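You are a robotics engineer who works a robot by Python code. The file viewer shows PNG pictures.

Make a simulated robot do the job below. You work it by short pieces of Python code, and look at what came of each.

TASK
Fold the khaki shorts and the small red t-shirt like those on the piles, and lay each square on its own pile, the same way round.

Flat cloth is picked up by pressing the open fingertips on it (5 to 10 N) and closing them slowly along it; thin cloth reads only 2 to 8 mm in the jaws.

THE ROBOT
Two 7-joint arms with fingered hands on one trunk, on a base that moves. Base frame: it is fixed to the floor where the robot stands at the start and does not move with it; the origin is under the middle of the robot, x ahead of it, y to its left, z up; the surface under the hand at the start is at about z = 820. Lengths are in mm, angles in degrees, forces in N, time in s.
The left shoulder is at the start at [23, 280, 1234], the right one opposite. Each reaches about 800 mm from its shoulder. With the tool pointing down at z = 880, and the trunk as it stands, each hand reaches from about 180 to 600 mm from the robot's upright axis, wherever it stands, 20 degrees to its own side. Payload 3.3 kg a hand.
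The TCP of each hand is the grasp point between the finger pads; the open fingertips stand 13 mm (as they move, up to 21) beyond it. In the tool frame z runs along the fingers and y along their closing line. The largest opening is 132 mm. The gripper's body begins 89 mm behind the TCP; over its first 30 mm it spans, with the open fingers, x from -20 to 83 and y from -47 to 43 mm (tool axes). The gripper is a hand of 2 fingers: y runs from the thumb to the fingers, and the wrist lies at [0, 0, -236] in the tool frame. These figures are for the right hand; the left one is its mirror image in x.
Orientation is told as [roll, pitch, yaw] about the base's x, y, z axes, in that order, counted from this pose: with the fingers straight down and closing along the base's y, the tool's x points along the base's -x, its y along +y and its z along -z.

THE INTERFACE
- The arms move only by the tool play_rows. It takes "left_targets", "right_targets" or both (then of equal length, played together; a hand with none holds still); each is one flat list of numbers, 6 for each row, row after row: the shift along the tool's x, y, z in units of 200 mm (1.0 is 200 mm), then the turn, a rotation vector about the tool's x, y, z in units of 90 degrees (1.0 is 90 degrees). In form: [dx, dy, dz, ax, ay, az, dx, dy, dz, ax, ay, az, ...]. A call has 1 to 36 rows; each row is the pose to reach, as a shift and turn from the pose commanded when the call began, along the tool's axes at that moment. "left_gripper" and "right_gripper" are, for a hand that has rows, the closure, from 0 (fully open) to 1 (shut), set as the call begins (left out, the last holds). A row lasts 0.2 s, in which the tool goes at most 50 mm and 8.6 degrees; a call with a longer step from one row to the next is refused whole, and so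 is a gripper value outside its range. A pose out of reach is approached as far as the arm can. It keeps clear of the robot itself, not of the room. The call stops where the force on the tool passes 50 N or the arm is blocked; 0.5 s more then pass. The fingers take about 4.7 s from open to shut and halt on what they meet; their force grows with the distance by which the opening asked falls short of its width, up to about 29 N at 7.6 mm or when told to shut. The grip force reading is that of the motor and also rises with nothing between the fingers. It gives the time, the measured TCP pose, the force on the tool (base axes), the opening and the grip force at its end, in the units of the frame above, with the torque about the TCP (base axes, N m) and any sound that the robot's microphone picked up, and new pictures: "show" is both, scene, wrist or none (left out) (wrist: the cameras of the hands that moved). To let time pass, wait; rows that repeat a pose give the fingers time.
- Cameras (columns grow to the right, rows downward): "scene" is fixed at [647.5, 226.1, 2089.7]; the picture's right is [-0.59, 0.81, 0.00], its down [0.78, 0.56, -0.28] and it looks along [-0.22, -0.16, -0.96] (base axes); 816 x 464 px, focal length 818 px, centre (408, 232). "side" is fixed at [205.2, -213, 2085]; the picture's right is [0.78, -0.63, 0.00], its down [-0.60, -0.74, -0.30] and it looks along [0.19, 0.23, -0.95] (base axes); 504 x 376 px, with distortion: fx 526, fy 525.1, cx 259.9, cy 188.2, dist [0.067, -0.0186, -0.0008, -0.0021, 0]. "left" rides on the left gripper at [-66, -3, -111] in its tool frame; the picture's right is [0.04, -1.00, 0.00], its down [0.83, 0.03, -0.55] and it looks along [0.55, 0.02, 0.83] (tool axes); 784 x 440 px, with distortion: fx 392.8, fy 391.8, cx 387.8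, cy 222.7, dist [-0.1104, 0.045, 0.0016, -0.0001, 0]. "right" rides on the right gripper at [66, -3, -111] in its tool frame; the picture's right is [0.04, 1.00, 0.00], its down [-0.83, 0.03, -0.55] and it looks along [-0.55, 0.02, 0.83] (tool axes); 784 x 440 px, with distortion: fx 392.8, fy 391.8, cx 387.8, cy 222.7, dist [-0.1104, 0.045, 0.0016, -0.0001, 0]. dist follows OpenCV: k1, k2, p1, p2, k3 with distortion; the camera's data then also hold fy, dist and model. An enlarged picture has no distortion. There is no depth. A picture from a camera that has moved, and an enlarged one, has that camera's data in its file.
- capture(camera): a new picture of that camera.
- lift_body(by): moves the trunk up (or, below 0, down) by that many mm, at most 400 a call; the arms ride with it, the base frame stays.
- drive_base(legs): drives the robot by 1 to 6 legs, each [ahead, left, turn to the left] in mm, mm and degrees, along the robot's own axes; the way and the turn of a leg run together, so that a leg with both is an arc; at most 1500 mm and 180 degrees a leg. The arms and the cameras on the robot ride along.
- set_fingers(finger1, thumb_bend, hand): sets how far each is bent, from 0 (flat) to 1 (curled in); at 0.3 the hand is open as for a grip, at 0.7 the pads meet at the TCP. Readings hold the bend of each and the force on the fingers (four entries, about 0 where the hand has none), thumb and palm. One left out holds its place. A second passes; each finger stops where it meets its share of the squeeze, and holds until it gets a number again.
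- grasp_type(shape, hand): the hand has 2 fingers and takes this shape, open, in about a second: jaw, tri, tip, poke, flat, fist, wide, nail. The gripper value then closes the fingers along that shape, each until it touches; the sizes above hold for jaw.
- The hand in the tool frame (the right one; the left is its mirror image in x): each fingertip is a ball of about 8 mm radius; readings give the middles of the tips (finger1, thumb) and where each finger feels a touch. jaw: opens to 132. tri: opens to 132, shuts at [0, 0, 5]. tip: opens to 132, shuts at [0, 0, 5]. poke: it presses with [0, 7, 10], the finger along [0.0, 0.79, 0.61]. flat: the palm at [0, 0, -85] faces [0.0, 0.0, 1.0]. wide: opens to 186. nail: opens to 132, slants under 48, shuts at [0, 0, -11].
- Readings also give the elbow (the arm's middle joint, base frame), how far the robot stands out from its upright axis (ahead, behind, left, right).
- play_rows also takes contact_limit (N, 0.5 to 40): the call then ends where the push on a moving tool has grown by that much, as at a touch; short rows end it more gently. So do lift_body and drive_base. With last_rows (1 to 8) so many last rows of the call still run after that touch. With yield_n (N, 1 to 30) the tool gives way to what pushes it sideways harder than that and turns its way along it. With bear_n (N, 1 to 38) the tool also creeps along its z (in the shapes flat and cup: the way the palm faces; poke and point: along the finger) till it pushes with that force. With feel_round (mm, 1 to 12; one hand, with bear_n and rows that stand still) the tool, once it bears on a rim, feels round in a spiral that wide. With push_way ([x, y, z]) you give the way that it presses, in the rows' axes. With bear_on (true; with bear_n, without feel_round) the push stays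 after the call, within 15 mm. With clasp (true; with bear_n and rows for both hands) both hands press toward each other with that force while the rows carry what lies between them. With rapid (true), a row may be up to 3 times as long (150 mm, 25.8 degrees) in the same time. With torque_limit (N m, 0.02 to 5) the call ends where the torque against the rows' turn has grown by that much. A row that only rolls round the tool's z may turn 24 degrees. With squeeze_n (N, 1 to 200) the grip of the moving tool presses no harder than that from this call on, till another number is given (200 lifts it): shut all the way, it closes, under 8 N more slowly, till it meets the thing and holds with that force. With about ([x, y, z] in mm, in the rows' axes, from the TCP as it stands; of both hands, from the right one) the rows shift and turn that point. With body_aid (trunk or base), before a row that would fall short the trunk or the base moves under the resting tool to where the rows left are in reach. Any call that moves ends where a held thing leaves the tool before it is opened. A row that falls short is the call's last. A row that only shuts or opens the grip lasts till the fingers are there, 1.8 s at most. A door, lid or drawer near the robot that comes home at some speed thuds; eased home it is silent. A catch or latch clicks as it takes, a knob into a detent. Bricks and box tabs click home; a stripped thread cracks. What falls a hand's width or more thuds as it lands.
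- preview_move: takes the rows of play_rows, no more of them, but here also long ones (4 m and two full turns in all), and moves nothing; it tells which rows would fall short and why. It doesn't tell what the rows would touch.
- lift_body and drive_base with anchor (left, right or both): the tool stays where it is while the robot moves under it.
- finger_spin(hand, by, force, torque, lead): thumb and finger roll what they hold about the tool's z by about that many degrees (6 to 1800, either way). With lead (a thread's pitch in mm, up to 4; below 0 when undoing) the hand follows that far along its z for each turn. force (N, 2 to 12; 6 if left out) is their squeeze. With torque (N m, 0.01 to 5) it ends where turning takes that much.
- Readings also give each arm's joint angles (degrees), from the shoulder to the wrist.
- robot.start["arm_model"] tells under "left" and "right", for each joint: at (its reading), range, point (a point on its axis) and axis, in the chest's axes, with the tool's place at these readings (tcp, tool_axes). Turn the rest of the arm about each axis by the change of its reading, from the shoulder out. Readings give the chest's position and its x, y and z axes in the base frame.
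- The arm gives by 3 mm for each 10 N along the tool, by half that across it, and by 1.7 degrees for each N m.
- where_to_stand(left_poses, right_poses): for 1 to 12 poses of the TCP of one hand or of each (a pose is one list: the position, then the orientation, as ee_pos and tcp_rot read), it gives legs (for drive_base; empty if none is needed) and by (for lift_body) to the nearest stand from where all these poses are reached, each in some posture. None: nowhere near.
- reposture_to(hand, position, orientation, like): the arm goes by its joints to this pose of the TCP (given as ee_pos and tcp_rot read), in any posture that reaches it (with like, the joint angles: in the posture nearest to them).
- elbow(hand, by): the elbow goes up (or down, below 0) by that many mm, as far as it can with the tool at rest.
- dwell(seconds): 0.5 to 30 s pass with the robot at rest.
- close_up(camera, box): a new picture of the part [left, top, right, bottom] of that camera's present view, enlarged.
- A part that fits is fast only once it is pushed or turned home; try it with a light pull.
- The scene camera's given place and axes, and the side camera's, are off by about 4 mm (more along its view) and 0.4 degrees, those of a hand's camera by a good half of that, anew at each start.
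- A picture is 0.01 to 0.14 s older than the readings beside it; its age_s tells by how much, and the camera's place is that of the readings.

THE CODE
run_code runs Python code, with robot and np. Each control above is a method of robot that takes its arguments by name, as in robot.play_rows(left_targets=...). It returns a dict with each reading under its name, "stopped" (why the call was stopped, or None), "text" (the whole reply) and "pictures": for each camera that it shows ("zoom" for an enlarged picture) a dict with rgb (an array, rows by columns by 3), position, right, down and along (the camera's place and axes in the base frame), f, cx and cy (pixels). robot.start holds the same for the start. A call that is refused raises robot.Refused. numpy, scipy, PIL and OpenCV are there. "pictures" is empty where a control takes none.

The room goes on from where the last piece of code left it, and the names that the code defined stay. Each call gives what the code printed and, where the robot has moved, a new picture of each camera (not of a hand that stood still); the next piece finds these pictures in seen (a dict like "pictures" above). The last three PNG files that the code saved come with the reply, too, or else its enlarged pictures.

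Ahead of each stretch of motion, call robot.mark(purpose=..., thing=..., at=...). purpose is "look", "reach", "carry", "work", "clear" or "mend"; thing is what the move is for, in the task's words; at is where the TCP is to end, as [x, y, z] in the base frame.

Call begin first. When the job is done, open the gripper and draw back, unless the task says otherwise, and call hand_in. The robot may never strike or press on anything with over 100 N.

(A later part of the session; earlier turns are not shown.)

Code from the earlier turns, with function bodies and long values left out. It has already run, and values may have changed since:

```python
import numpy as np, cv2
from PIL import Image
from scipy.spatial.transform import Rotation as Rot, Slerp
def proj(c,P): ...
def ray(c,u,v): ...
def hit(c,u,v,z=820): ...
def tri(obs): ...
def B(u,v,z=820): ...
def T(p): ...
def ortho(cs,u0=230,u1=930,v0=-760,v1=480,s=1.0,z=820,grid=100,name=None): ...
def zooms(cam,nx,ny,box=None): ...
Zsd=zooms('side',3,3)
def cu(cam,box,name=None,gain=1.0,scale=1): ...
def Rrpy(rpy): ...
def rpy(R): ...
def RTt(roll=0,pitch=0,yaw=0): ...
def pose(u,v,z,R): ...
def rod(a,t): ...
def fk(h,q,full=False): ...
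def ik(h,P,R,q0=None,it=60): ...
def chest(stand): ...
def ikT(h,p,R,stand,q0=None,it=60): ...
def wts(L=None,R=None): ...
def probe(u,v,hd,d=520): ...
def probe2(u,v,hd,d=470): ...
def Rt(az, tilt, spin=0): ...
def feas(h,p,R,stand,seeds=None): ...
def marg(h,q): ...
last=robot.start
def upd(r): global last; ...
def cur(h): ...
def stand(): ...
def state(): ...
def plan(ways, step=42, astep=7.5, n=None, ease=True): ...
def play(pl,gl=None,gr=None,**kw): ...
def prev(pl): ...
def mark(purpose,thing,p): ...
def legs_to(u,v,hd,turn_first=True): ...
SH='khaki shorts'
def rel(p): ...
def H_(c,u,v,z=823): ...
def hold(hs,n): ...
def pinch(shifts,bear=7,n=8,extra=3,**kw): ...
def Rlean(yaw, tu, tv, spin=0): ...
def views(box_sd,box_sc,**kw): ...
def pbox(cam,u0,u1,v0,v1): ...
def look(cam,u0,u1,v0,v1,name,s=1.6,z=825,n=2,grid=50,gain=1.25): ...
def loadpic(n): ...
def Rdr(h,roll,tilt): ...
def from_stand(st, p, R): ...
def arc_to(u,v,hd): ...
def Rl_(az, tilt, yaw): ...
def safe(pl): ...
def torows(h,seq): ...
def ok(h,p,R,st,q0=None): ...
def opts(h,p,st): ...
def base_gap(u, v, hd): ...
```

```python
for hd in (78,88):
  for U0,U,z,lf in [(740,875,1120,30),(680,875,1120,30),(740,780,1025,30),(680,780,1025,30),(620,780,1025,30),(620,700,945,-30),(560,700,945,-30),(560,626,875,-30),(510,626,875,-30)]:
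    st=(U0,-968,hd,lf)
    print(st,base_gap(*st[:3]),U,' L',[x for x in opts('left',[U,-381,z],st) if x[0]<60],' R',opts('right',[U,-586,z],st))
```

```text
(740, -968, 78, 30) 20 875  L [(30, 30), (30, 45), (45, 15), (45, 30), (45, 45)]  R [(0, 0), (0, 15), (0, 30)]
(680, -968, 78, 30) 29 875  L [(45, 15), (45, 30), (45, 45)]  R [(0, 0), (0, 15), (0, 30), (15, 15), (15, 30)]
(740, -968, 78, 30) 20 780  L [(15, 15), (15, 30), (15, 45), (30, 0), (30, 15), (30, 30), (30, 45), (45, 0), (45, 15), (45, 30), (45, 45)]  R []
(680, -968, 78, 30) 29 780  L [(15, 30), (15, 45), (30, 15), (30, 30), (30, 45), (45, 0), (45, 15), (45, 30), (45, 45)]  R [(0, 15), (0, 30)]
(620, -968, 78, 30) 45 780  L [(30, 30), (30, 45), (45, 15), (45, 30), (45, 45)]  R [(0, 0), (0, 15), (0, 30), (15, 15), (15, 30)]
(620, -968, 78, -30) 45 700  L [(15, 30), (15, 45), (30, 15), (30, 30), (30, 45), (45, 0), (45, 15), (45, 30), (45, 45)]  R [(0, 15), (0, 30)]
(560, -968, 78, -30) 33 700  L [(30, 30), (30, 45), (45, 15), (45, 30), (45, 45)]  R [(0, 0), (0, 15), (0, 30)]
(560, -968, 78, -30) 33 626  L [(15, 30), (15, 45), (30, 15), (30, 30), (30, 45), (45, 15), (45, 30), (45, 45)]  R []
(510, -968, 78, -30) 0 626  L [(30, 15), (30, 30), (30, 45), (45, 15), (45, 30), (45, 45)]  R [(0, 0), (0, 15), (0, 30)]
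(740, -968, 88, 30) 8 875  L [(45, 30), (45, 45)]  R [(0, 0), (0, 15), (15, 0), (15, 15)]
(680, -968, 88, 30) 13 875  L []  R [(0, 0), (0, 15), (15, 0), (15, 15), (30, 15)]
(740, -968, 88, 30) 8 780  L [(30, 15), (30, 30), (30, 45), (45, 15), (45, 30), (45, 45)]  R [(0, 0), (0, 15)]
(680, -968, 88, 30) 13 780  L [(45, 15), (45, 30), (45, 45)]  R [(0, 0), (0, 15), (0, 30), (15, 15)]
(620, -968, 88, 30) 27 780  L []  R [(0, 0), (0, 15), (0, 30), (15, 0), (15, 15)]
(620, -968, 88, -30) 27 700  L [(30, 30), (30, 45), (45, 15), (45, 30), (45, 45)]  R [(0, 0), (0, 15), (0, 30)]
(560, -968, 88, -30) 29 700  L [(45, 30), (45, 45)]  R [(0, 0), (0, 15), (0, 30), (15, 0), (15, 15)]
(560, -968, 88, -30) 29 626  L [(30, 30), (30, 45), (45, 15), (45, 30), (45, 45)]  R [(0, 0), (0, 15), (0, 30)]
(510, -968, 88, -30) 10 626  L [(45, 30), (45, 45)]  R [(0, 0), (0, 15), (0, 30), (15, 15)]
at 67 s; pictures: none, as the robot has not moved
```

```python
mark('carry',SH,[875,-381,1130])
upd(robot.lift_body(by=160)); state()
pl=plan({'left':[(cur('left')[0]+[-10,0,135],Rdr('left',15,-5))],'right':[(cur('right')[0]+[-10,0,135],Rdr('right',10,18))]},step=30)
if safe(pl): play(pl,show='wrist')
state()
def path_legs(pts):
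    u,v,h,_=stand();legs=[];tr=[]
    for U,V,Hd in pts:
        th=np.radians(Hd-h);a=np.radians(h)+th/2;du,dv=U-u,V-v
        k=1 if abs(th)<1e-6 else (th/2)/np.sin(th/2)
        l=[k*(du*np.cos(a)+dv*np.sin(a)),k*(-du*np.sin(a)+dv*np.cos(a)),Hd-h];legs.append([float(x) for x in l])
        x,y,b=u,v,np.radians(h)
        for i in range(40):
            b+=th/80;x+=(l[0]*np.cos(b)-l[1]*np.sin(b))/40;y+=(l[0]*np.sin(b)+l[1]*np.cos(b))/40;b+=th/80;tr.append((x,y,np.degrees(b)))
        u,v,h=U,V,Hd
    return legs,np.array(tr)
def table_gap(u,v): return np.hypot(max(273-u,u-890,0),max(-700-v,v-422,0))
def check(tr):
    for x in tr[::8]: print(np.round(x),base_gap(*x),round(table_gap(*x[:2])))
legs,tr=path_legs([(-30,-350,0),(-30,-750,0),(330,-1070,70),(675,-968,79)]);check(tr)
```

```text
t 69.8 stop None stand [  62.7 -113.9    0.    29.6]
  left [ 552.3   50.  1052.6] z [ 0.01 -0.14 -0.99] y [-1.    0.   -0.01] F [-0.1 -0.4 -1.1] gap 11.6 grip 29.0 tips [[0.6, 23.4, 4.4], [1.1, 2.8, 2.2]] q [ 110.   12. -108.   61.  -80.   28.  -40.]
  right [ 551.9 -155.5 1051.5] z [-0.    0.31 -0.95] y [-1.  0.  0.] F [-0.5  0.6 -1. ] gap 15.5 grip 28.3 tips [[-0.6, 17.4, 3.1], [0.2, -4.3, 2.0]] q [ 107.   -1. -105.   52.  -72.   32.  -31.]
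t 72.1 stop None stand [  62.7 -113.9    0.    30.3]
  left [ 541.6   50.6 1188. ] z [ 0.26 -0.09 -0.96] y [-0.97  0.   -0.26] F [-0.  -1.3 -1.5] gap 10.9 grip 28.8 tips [[0.1, 23.5, 2.6], [1.1, 2.8, 2.2]] q [ 135.   15. -116.   83.  -71.   32.  -22.]
  right [ 540.8 -156.1 1187.4] z [ 0.17  0.31 -0.94] y [-0.98  0.   -0.17] F [-0.6  0.9 -1.2] gap 13.9 grip 29.4 tips [[-0.6, 17.4, 3.1], [0.2, -4.3, 2.0]] q [ 127.    4. -105.   67.  -70.   36.  -20.]
[  60. -120.    0.] 230 213
[  42. -167.    0.] 216 231
[  23. -214.    0.] 177 250
[   5. -261.    0.] 141 268
[ -14. -309.    0.] 112 287
[ -30. -360.    0.] 88 303
[ -30. -440.    0.] 52 303
[ -30. -520.    0.] 40 303
[ -30. -600.    0.] 39 303
[ -30. -680.    0.] 39 303
[ -27. -762.    2.] 38 306
[  12. -857.   16.] 35 305
[  72. -940.   30.] 38 313
[  151. -1006.    44.] 47 329
[  243. -1050.    58.] 61 352
[  339. -1068.    70.] 74 368
[  409. -1052.    72.] 58 352
[  479. -1033.    74.] 47 333
[  548. -1013.    76.] 59 313
[ 616. -990.   77.] 68 290
at 73 s; pictures: scene, right, left, side
```

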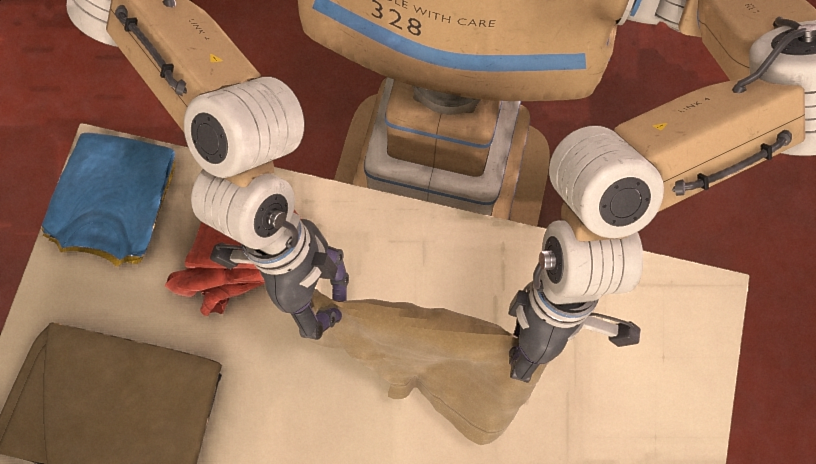

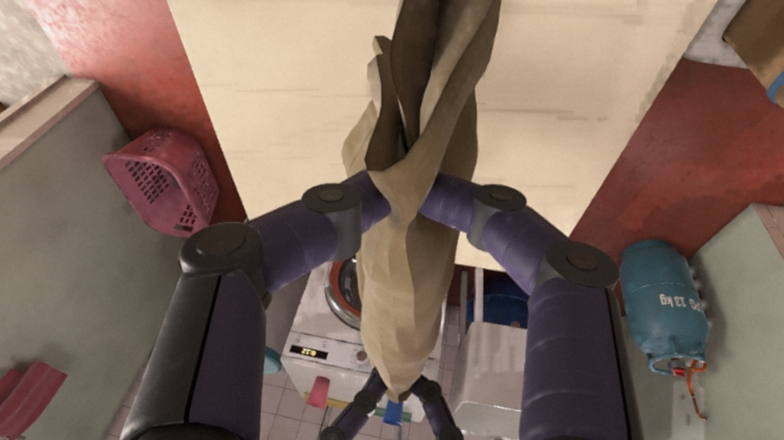

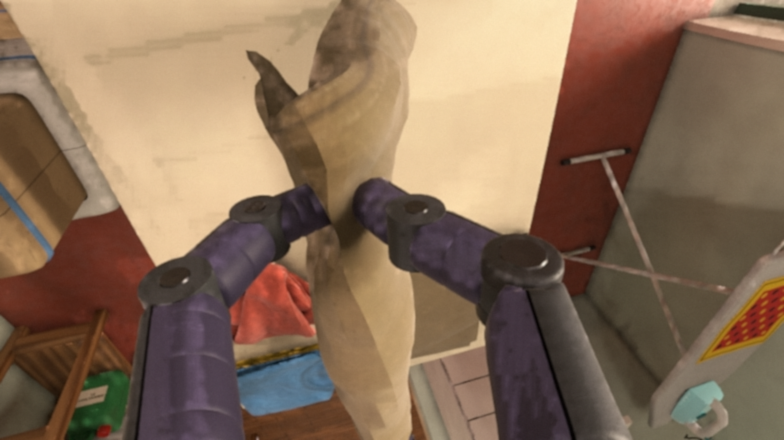

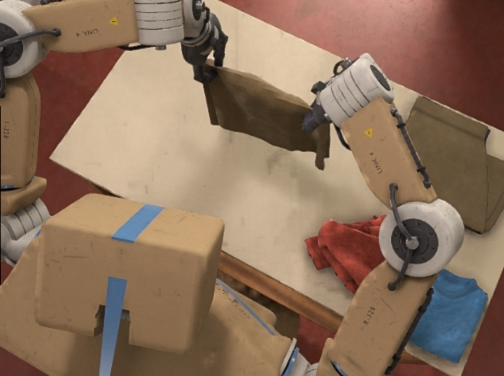

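```python
c=seen['left']
print('board feet',H_(c,565,162,0),H_(c,565,256,0),'board',H_(c,655,420,850),H_(c,740,280,850),'shelf foot',H_(c,102,312,0),'wall',H_(c,585,295,0),H_(c,410,367,0))
```

```text
board feet [1670.3 -782.7    0. ] [ 1848.6 -1427.6     0. ] board [ 1848.8 -1714.    850. ] [1644.9 -695.4  850. ] shelf foot [ -437.8 -1100.8     0. ] wall [ 2129.7 -1864.4     0. ] [  918.2 -2130.4     0. ]
at 73 s; pictures: none, as the robot has not moved
```

```python
upd(robot.drive_base(legs=legs)); state()
for Lr,Lt in [(50,17),(50,25),(58,20)]:
    pl=plan({'left':[([790,-350,1185],Rot.from_euler('z',35,degrees=True).as_matrix()@Rdr('left',35,5)),([875,-381,1160],Rdr('left',Lr,Lt))],'right':[([850,-545,1185],Rot.from_euler('z',35,degrees=True).as_matrix()@Rdr('right',5,18)),([875,-586,1160],Rdr('right',5,18))]})
    print(Lr,Lt,safe(pl))
```

```text
t 85.9 stop None stand [ 673.8 -964.7   79.5   30.3]
  left [ 597.6 -465.3 1188.4] z [ 0.13  0.24 -0.96] y [-0.18 -0.95 -0.26] F [ 0.6 -0.4 -1.1] gap 10.6 grip 29.0 tips [[0.1, 23.5, 2.6], [0.4, 5.5, 1.5]] q [ 136.   15. -116.   83.  -72.   32.  -22.]
  right [ 800.6 -503.7 1187.6] z [-0.27  0.22 -0.94] y [-0.18 -0.97 -0.17] F [-0.8 -0.2 -0.7] gap 12.5 grip 29.5 tips [[-0.6, 17.4, 3.1], [0.0, -2.5, 2.0]] q [ 127.    4. -105.   67.  -70.   36.  -20.]
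50 17 True
50 25 True
58 20 True
at 87 s; pictures: scene, right, left, side
```

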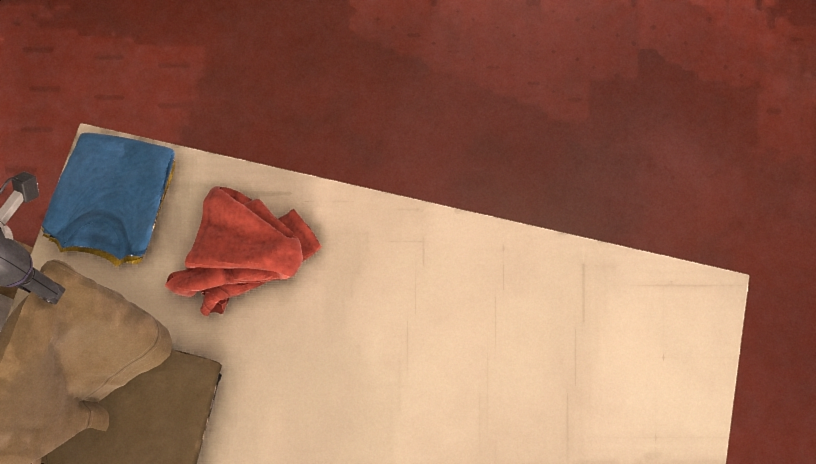

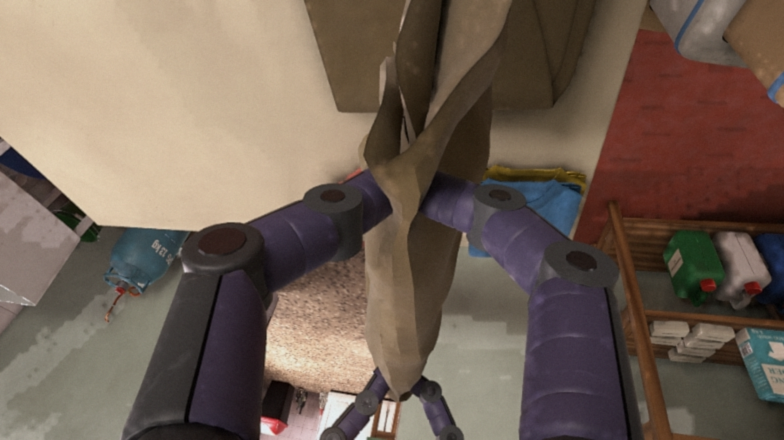

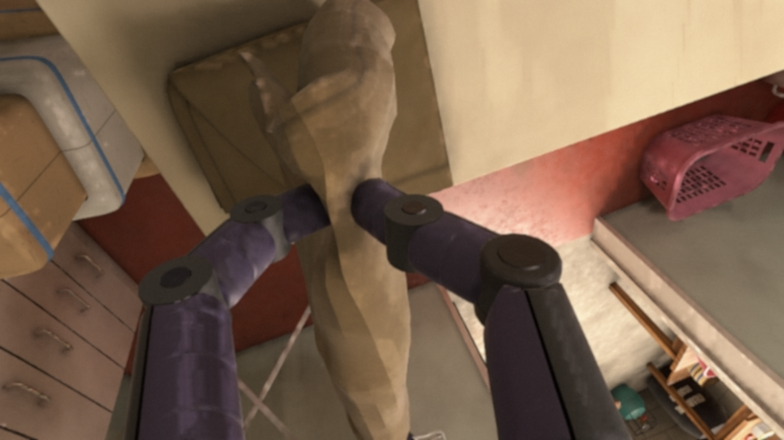

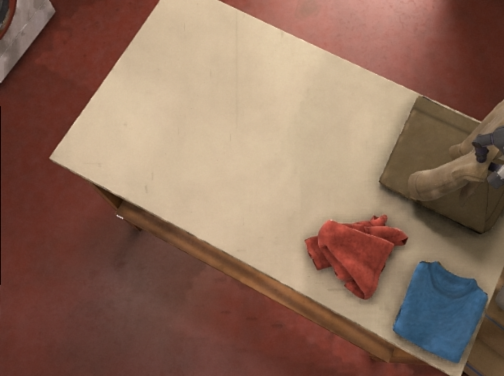

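```python
def RZ(a): return Rot.from_euler('z',a,degrees=True).as_matrix()
def tipmid(h): return np.mean(last[h+'_fingertips'],0)
def pinchpt(h): p,R=cur(h); return p+R@tipmid(h)
def tcp_for(h,pt,R): return (np.array(pt,float)-R@tipmid(h),R)
a,b=pinchpt('left'),pinchpt('right');D=np.linalg.norm((a-b)[:2]);c0=(a+b)/2;ang0=np.degrees(np.arctan2(*(a-b)[[1,0]]))-90;print(a,b,D,ang0)
c1=np.array([880,-483,1148]);W={'left':[],'right':[]}
for f in (0.25,0.5,0.75,1):
    c=c0+(c1-c0)*f;Rz=RZ(ang0*(1-f));d=Rz@np.array([0,D/2,0])
    W['left'].append(tcp_for('left',c+d,Rz@Rdr('left',15+35*f,-5+21*f)))
    W['right'].append(tcp_for('right',c-d,Rz@Rdr('right',10+0*f,18)))
pl=plan(W,step=28,astep=6)
if safe(pl):
    mark('carry',SH,W['left'][-1][0]); play(pl,show='wrist')
state()
```

```text
[ 595.56310713 -478.60926946 1182.70928264] [ 798.21789935 -510.26618155 1184.00921647] 205.11246888935906 81.1215209447196
t 93.8 stop None stand [ 673.8 -964.8   79.5   30.3]
  left [ 890.4 -380.3 1159.6] z [ 0.73  0.27 -0.62] y [-0.65 -0.01 -0.76] F [-0.4 -2.  -1.1] gap 10.2 grip 28.9 tips [[-0.4, 21.2, 3.0], [0.0, 3.4, 1.5]] q [ 109.  -10. -122.   40.  -18.   30.  -76.]
  right [ 890.2 -586.5 1150.7] z [ 0.16  0.31 -0.94] y [-0.99  0.   -0.17] F [ 0.5  2.4 -0.9] gap 11.6 grip 28.5 tips [[0.0, 16.7, 2.4], [-0.8, -3.5, 3.3]] q [ 139.    9. -112.  107.  -72.   23.   82.]
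at 94 s; pictures: scene, right, left, side
```

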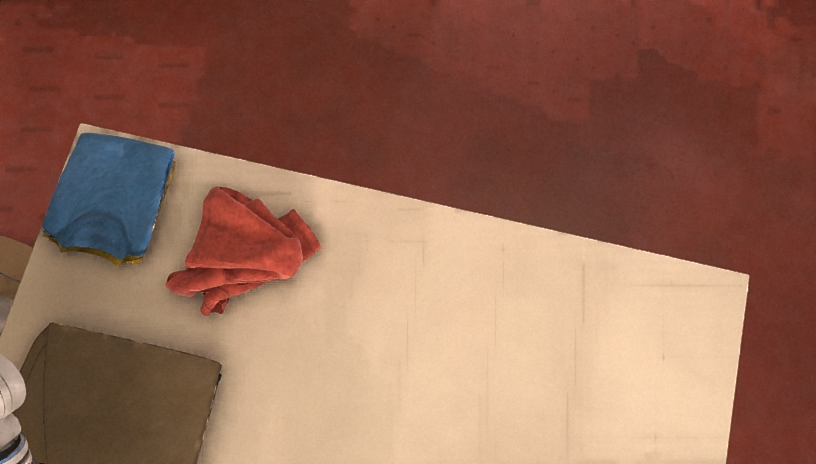

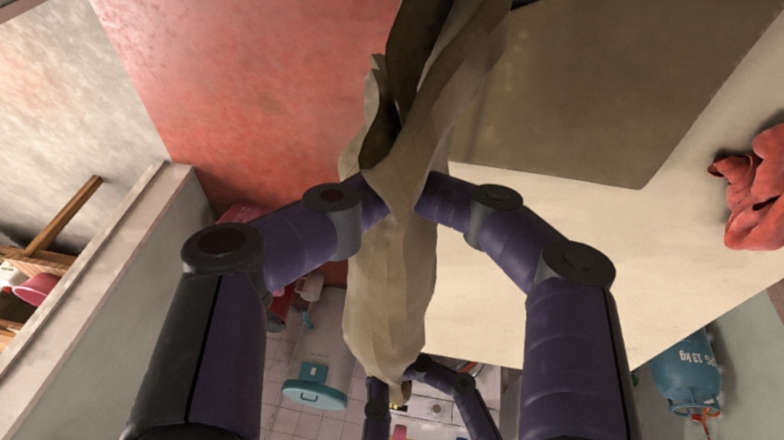

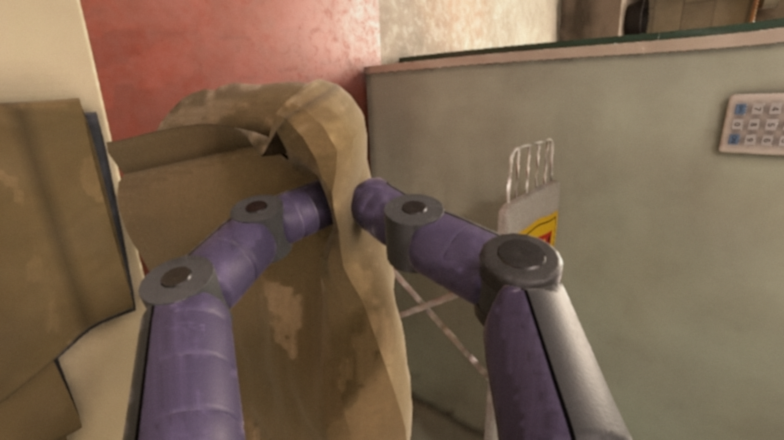

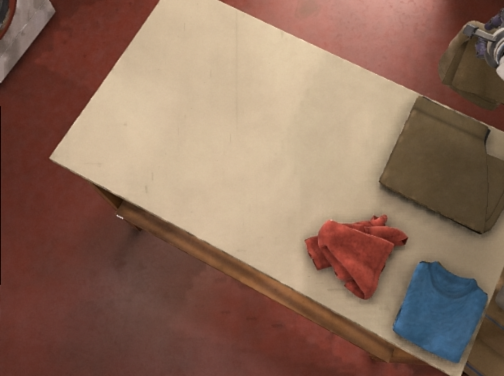

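```python
zs=cu('side',[400,0,504,130],'a.png',1.3,2)
L=seen['left'];Rr_=seen['right']
zs0=loadpic('096_zoom')
X,r=tri([(zs0,532/2,52/2),(L,79,98),(Rr_,448,161)]);print('pile far-left',T(X).round(),r)
X,r=tri([(zs0,866/2,206/2),(L,130,308)]);print('pile far-right',T(X).round(),r)
X,r=tri([(zs0,350/2,462/2),(Rr_,641,189)]);print('pile near-left',T(X).round(),r)
Image.fromarray(L['rgb'][40:300,40:420]).resize((380*3,260*3),Image.LANCZOS).save('b.png')
Image.fromarray(Rr_['rgb'][0:260,280:660]).resize((380*3,260*3),Image.LANCZOS).save('c.png')
```

```text
pile far-left [ 866. -332.  845.] [array([1.5, 3.5]), array([-11. ,   0.9]), array([-7.7,  2.1])]
pile far-right [ 871. -521.  846.] [array([ 2.3, -0.5]), array([-2. , -1.6])]
pile near-left [ 608. -342.  846.] [array([1.2, 3.1]), array([-2.5,  1.4])]
at 97 s; pictures: a.png, b.png, c.png
```

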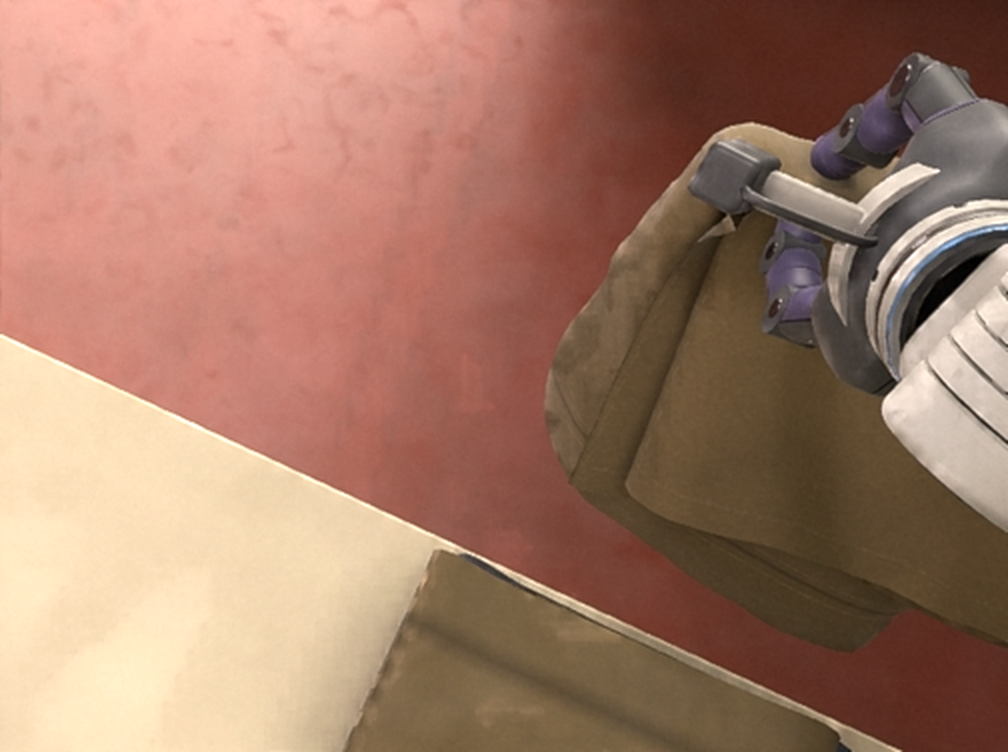

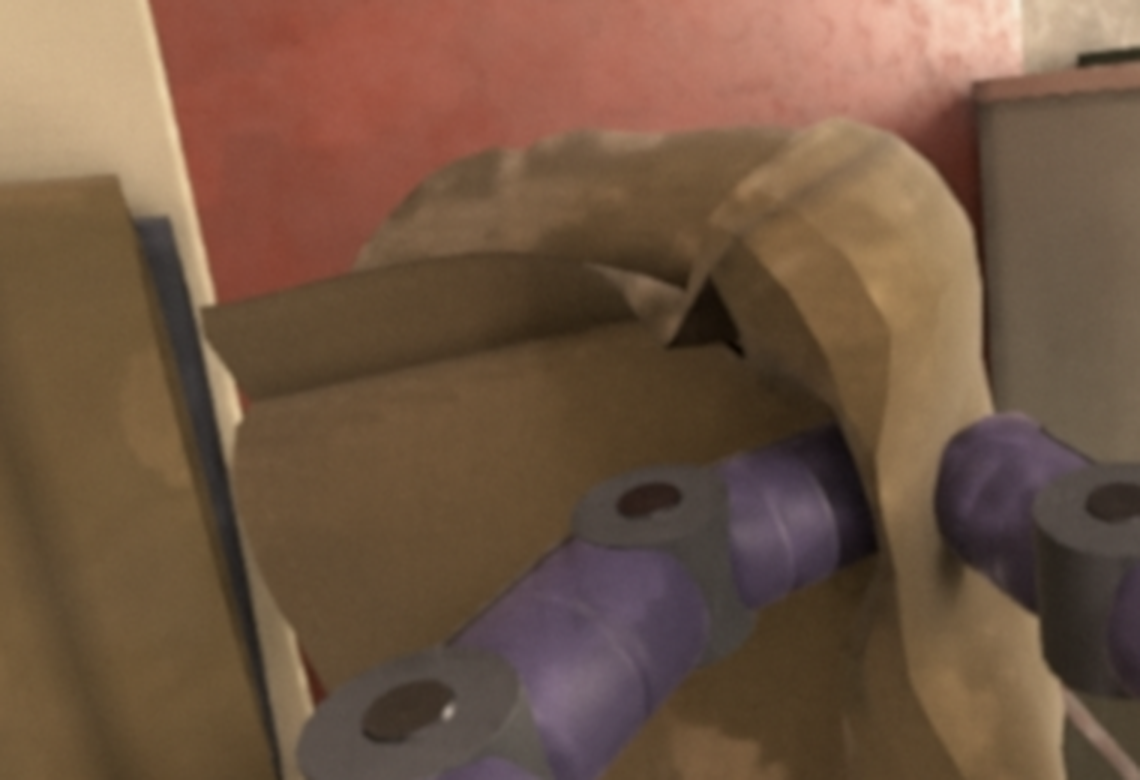

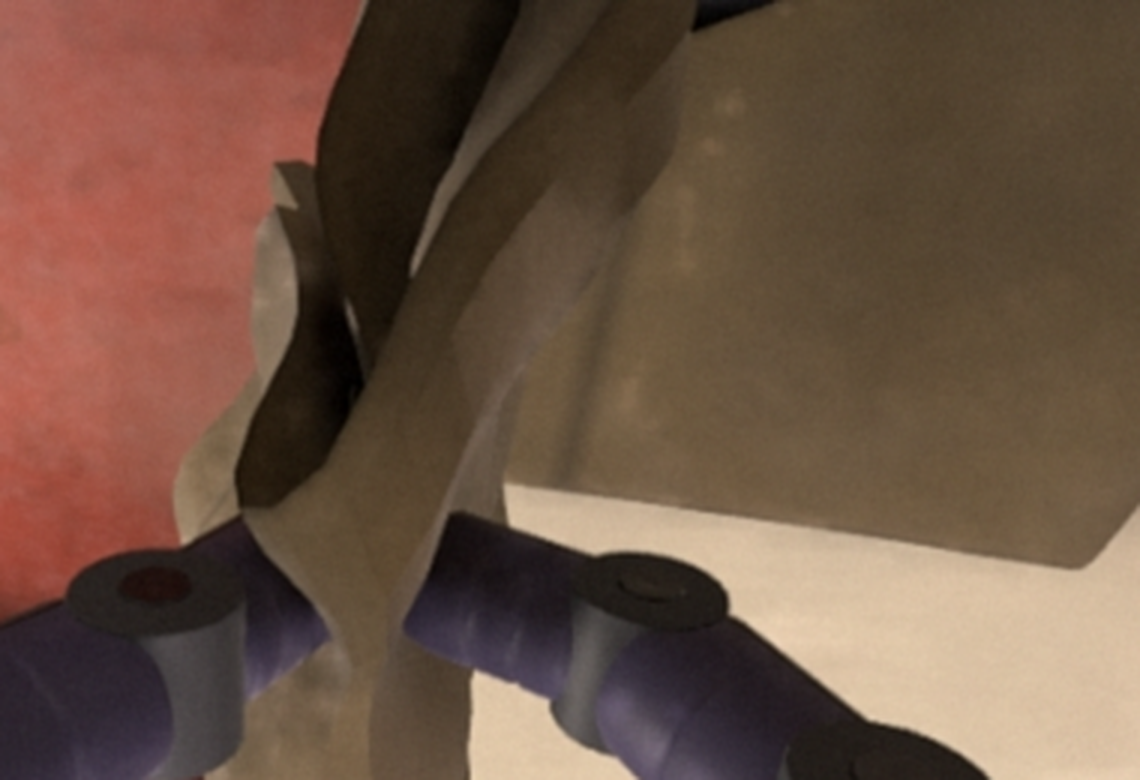

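```python
X,r=tri([(zs,572/2,484/2),(L,40+204/3,40+308/3)]);print('inner leg hem corner',T(X).round(),r)
X,r=tri([(zs,627/2,486/2),(L,40+240/3,40+420/3)]);print('outer leg hem corner',T(X).round(),r)
X,r=tri([(zs,857/2,651/2),(Rr_,280+312/3,163/3)]);print('waist outer corner',T(X).round(),r)
X,r=tri([(zs,893/2,618/2),(Rr_,280+276/3,163/3)]);print('waist outer corner2',T(X).round(),r)
print('waist fold end',[H_(zs,565/2,475/2,z) for z in (885,900)], [H_(Rr_,280+178/3,490/3,z) for z in (885,900)])
print(pinchpt('left'),pinchpt('right'))
```

```text
inner leg hem corner [ 865. -363.  940.] [array([1. , 0.5]), array([-0.3, -1.4])]
outer leg hem corner [ 862. -383.  961.] [array([3.6, 0.9]), array([-1.8, -4.5])]
waist outer corner [ 924. -499.  862.] [array([ -0.7, -25.5]), array([ 19. , -12.5])]
waist outer corner2 [ 934. -505.  879.] [array([  0.1, -23.9]), array([ 18.3, -11.8])]
waist fold end [array([ 904.8, -361.5,  885. ]), array([ 894.8, -360.5,  900. ])] [array([ 991.4, -341.6,  885. ]), array([ 986.6, -356.3,  900. ])]
[ 884.08113761 -379.53238113 1148.84726059] [ 884.16559296 -585.20078707 1147.04157601]
at 97 s; pictures: none, as the robot has not moved
```

```python
VL,VR=-380,-583
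for rr,rt in [(8,18),(4,18),(0,18),(0,25),(-5,20)]:
    W={'left':[tcp_for('left',[876,VL,1112],Rdr('left',50,16)),tcp_for('left',[755,VL,991],Rdr('left',45,12))],
       'right':[tcp_for('right',[876,VR,1112],Rdr('right',10,18)),tcp_for('right',[755,VR,991],Rdr('right',rr,rt))]}
    pl=plan(W,step=16)
    if safe(pl): break
print(rr,rt)
if safe(pl):
    mark('carry',SH,[632,VL,865]); play(pl,show='wrist')
state()
```

```text
8 18
t 101.2 stop None stand [ 673.8 -964.8   79.5   30.4]
  left [ 760.9 -379.4 1000.2] z [ 0.69  0.21 -0.69] y [-0.71  0.   -0.71] F [-0.1 -1.1 -0.5] gap 10.2 grip 29.2 tips [[-0.4, 21.2, 3.0], [0.0, 3.4, 1.5]] q [  99.   11. -128.   63.   -9.   20.  -89.]
  right [ 759.7 -585.   993.7] z [ 0.14  0.31 -0.94] y [-0.99 -0.   -0.15] F [ 0.3  1.  -0.4] gap 11.6 grip 29.0 tips [[0.0, 16.7, 2.4], [-0.8, -3.5, 3.3]] q [ 114.  -16. -111.   92.  -72.    4.   94.]
at 102 s; pictures: scene, right, left, side
```

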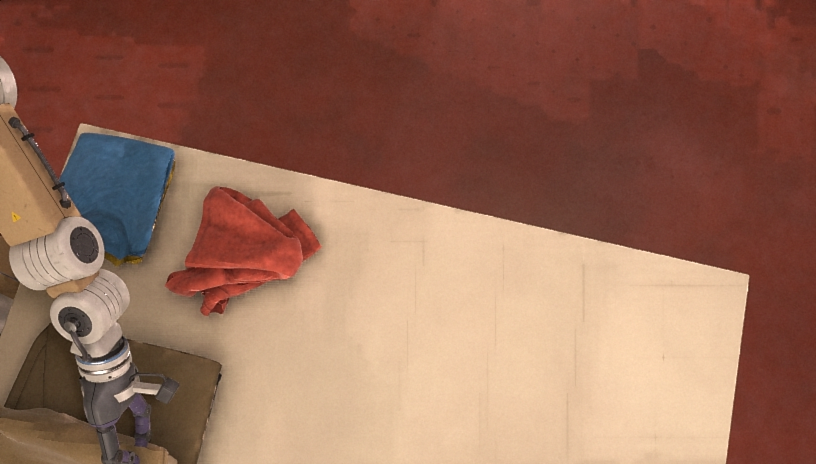

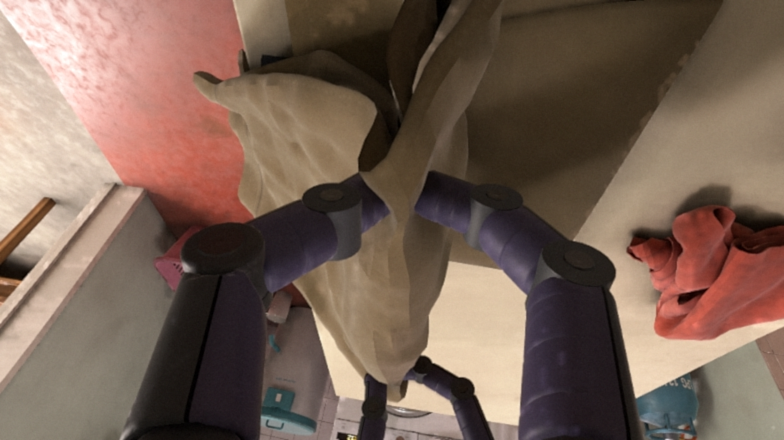

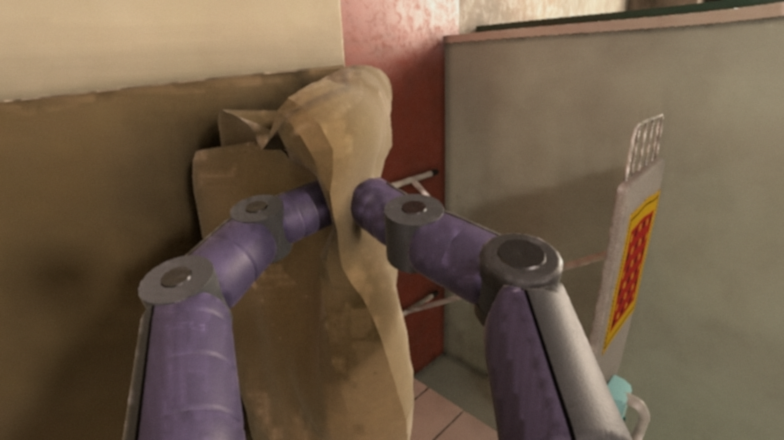

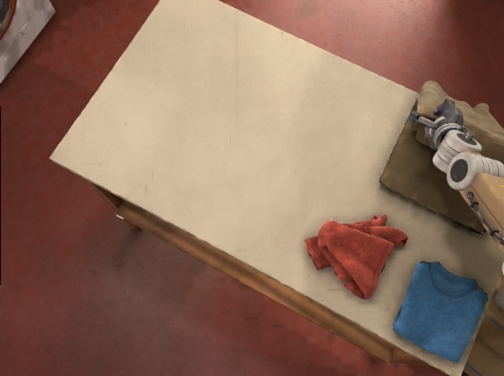

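```python
st=stand();stn=(550,-965,st[2],st[3])
for h in ('left','right'):
    q,e=ikT(h,*cur(h),stn,last[h+'_joint angles'],200);print(h,q.round(),round(e,1))
print(base_gap(*stn[:3]))
upd(robot.drive_base(legs=legs_to(550,-965,st[2]),anchor='both')); state()
for rr,rt in [(20,18),(14,18),(8,18),(4,18),(0,18),(0,25)]:
    W={'left':[tcp_for('left',[640,VL,880],Rdr('left',50,12)),tcp_for('left',[627,VL,875],Rdr('left',52,12))],
       'right':[tcp_for('right',[640,VR,880],Rdr('right',rr,rt)),tcp_for('right',[627,VR,872],Rdr('right',rr,rt))]}
    pl=plan(W,step=16)
    if safe(pl): break
print(rr,rt)
```

```text
left [  89.  -11. -119.   33.  -18.   23.  -93.] 16.4
right [ 115.    7. -116.  110.  -69.   -3.   88.] 0.2
22
t 104.3 stop None stand [ 577.7 -965.6   79.5   30.4]
  left [ 762.5 -378.  1000.2] z [ 0.69  0.21 -0.69] y [-0.71  0.   -0.71] F [-0.5 -1.9 -0.5] gap 10.2 grip 28.7 tips [[-0.4, 21.2, 3.0], [0.0, 3.4, 1.5]] q [  91.  -11. -128.   32.  -13.   31.  -85.]
  right [ 760.7 -584.6  993.3] z [ 0.14  0.31 -0.94] y [-0.99 -0.   -0.15] F [ 0.2  1.4 -0.5] gap 11.6 grip 29.0 tips [[0.0, 16.7, 2.4], [-0.8, -3.5, 3.3]] q [ 114.    3. -114.  108.  -71.   -2.   91.]
12 rows: right hand would fall short: row 6, 7, 8, 9, 10, 11, 12 (row 6: the arm would meet the robot's body; short by 4.0 mm and 0.0 degrees; no clear posture reaches the last pose from here; it does with the base 0.0 mm ahead and 100.0 to the left; it does with the tool turned by [4.0, 13.0, 7.0] degrees about the base axes; with body_aid the robot looks for a place from which the rows are in reach)
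left fingertips at the last pose, as now bent (base frame): [[719.0, -113.0, 867.0], [729.0, -109.0, 882
12 rows: right hand would fall short: row 8, 9, 10, 11, 12 (row 8: the arm would meet the robot's body; short by 14.0 mm and 0.0 degrees; no clear posture reaches the last pose from here; it does with the base 0.0 mm ahead and 100.0 to the left; it does with the tool turned by [-7.0, 13.0, 5.0] degrees about the base axes; with body_aid the robot looks for a place from which the rows are in reach)
left fingertips at the last pose, as now bent (base frame): [[719.0, -113.0, 867.0], [729.0, -109.0, 882.0]]
12 rows: right hand would fall short: row 10, 11, 12 (row 10: the arm would meet the robot's body; short by 8.0 mm and 0.0 degrees; the last pose is in reach with the trunk moved by -300.0 mm; with body_aid the robot looks for a place from which the rows are in reach)
left fingertips at the last pose, as now bent (base frame): [[719.0, -113.0, 867.0], [729.0, -109.0, 882.0]]
right fingertips at the last pose, as now bent (base frame): [[794.0, -300.0, 871.0], [812.0, -292.0, 874.0]]
12 rows: right hand would fall short: row 12 (row 12: the arm would meet the robot's body; short by 9.0 mm and 0.0 degrees; the last pose is in reach with the trunk moved by -100.0 mm; with body_aid the robot looks for a place from which the rows are in reach)
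left fingertips at the last pose, as now bent (base frame): [[719.0, -113.0, 867.0], [729.0, -109.0, 882.0]]
right fingertips at the last pose, as now bent (base frame): [[793.0, -300.0, 872.0], [812.0, -292.0, 873.0]]
0 18
at 104 s; pictures: scene, side
```

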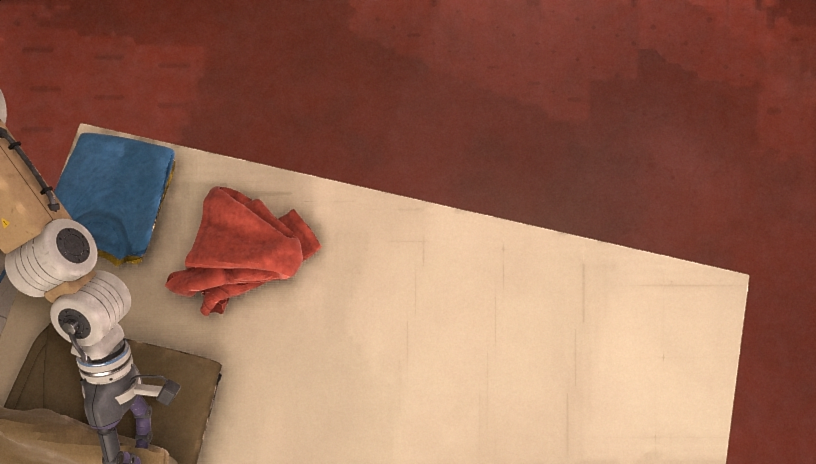

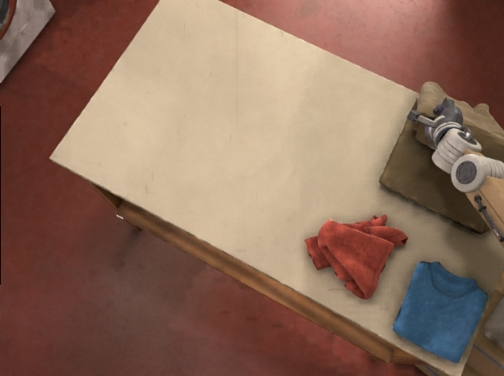

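```python
play(pl,show='wrist'); state(); print(pinchpt('left'),pinchpt('right'))
look('side',540,920,-700,-280,'a.png',z=855); look('scene',540,820,-700,-280,'b.png',z=855)
```

```text
t 107.7 stop None stand [ 577.8 -965.7   79.5   32.5]
  left [ 631.  -381.9  886.4] z [ 0.77  0.21 -0.6 ] y [-0.61  0.   -0.79] F [ 0.4 -0.2  0.5] gap 10.2 grip 28.8 tips [[-0.4, 21.2, 3.0], [0.0, 3.4, 1.5]] q [  78.   13. -128.   49.    6.   23.  -98.]
  right [ 632.8 -584.2  875.5] z [ 0.01  0.31 -0.95] y [-1.   -0.   -0.01] F [1.9 0.1 2.7] gap 11.6 grip 28.6 tips [[0.0, 16.7, 2.4], [-0.8, -3.5, 3.3]] q [  92.  -15. -117.   83.  -63.  -14.   88.]
[ 625.16489417 -381.19022888  875.36389462] [ 626.16614267 -582.98935528  872.87380838]
at 109 s; pictures: scene, right, left, side, a.png, b.png
```

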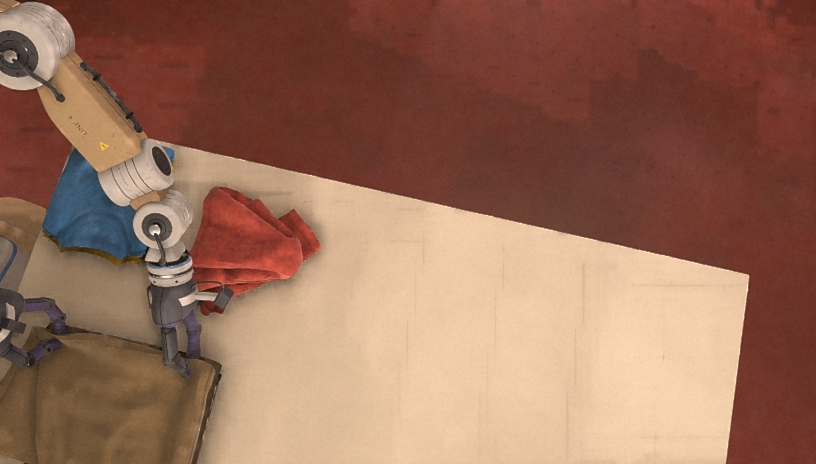

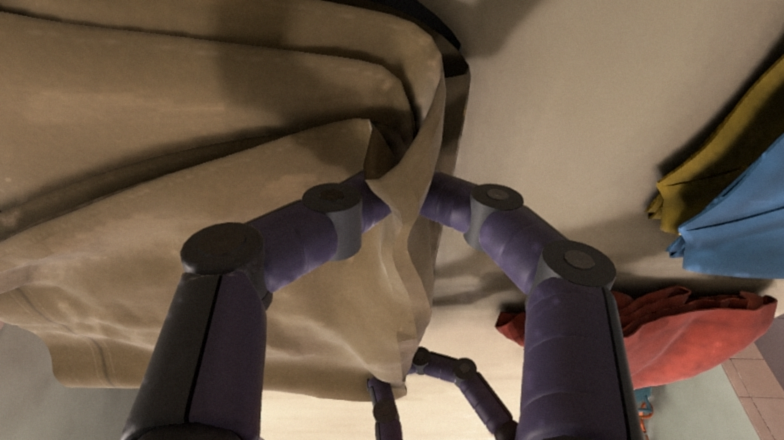

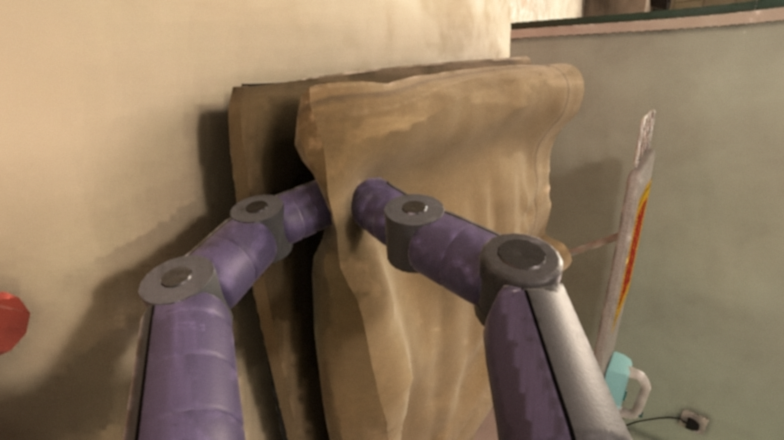

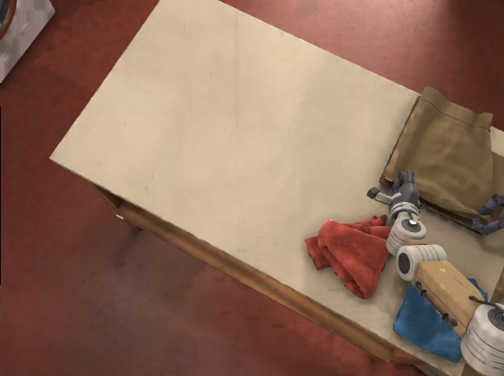

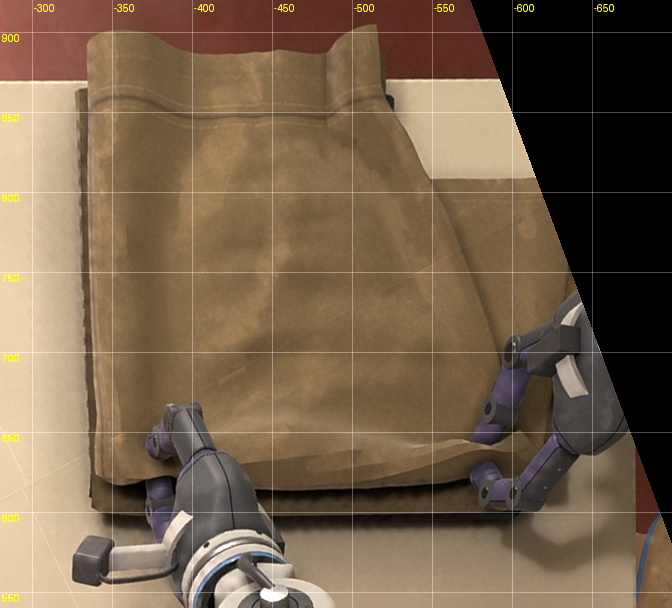

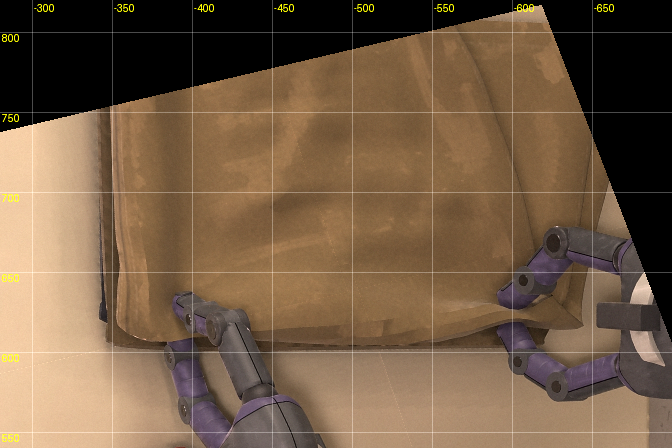

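```python
W={'left':[tcp_for('left',[612,-377,874],Rdr('left',52,12))],'right':[tcp_for('right',[613,-579,876],Rdr('right',-4,18))]}
pl=plan(W,step=6)
if safe(pl):
    play(pl); state()
    pL,pR=cur('left')[0],cur('right')[0]
    pl=plan({'left':[(pL+[-8,0,4],None),(pL+[-40,0,18],None),(pL+[-70,-10,110],Rdr('left',35,12))],'right':[(pR+[-4,0,3],Rdr('right',-6,18)),(pR+[-16,0,22],Rdr('right',-10,18)),(pR+[0,0,120],Rdr('right',-8,18))]},step=18)
    pl={h:[cur(h)]*2+s for h,s in pl.items()}
    if safe(pl):
        mark('clear',SH,pL+[-70,-10,110]); play(pl,gl=0.68,gr=0.68,show='wrist')
state()
```

```text
t 109.8 stop None stand [ 577.8 -965.7   79.5   32.5]
  left [ 618.2 -378.4  885.4] z [ 0.77  0.21 -0.6 ] y [-0.61  0.   -0.79] F [ 0.9 -0.3  0.4] gap 10.2 grip 28.7 tips [[-0.4, 21.2, 3.0], [0.0, 3.4, 1.5]] q [  78.   15. -128.   49.    6.   25.  -99.]
  right [ 620.1 -580.8  877.5] z [-0.06  0.3  -0.95] y [-1.    0.    0.07] F [1.5 0.  0.6] gap 11.6 grip 28.7 tips [[0.0, 16.7, 2.4], [-0.8, -3.5, 3.3]] q [  91.  -13. -115.   84.  -60.  -14.   87.]
t 114.3 stop None stand [ 577.8 -965.7   79.5   30.3]
  left [ 548.5 -388.1  994.8] z [ 0.56  0.2  -0.8 ] y [-0.82 -0.01 -0.57] F [-0.2 -0.   0.2] gap 43.6 grip 0.0 tips [[-0.1, 28.8, 4.6], [0.3, -29.6, 4.1]] q [ 104.   26. -124.   77.  -26.   19. -101.]
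  right [ 620.  -580.4  997.5] z [-0.14  0.31 -0.94] y [-0.99  0.    0.15] F [ 0.1 -0.1  0.3] gap 42.6 grip 0.0 tips [[-0.1, 29.1, 4.8], [0.4, -29.7, 5.0]] q [ 106.   -5. -102.   97.  -67.   -6.   93.]
at 114 s; pictures: scene, right, left, side
```

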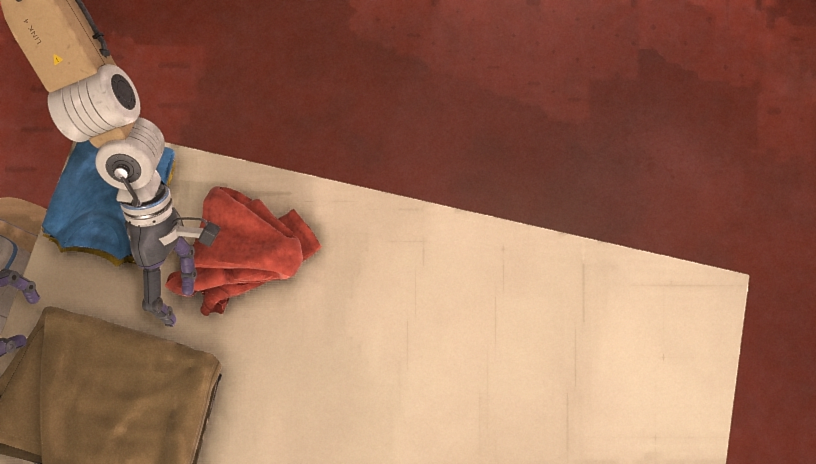

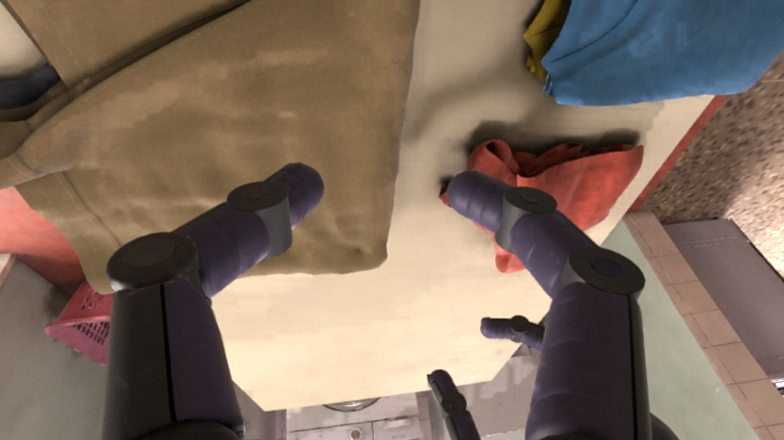

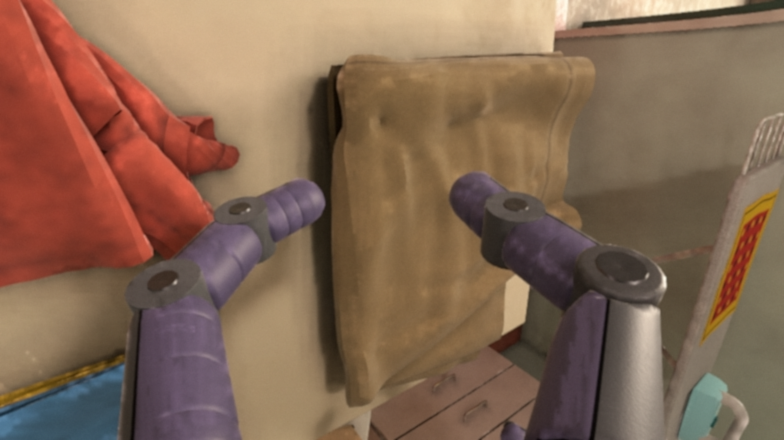

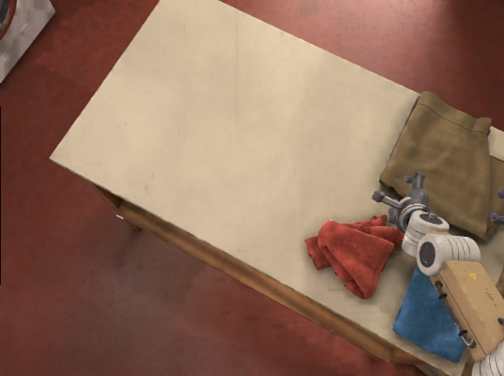

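```python
zs=look('side',540,920,-700,-280,'a.png',z=862); look('scene',540,820,-700,-280,'b.png',z=862)
A=Image.open('a.png');Bq=ortho(Zsd,540,920,-700,-280,1.6,846,50)
I=Image.new('RGB',(A.width*2,A.height));I.paste(A,(0,0));I.paste(Bq,(A.width,0));I.save('a.png')
c=robot.close_up(camera='right',box=[0,0,300,200])['pictures']['zoom'];Image.fromarray(c['rgb']).save('c.png')
```

```text
at 114 s; pictures: b.png, a.png, c.png
```

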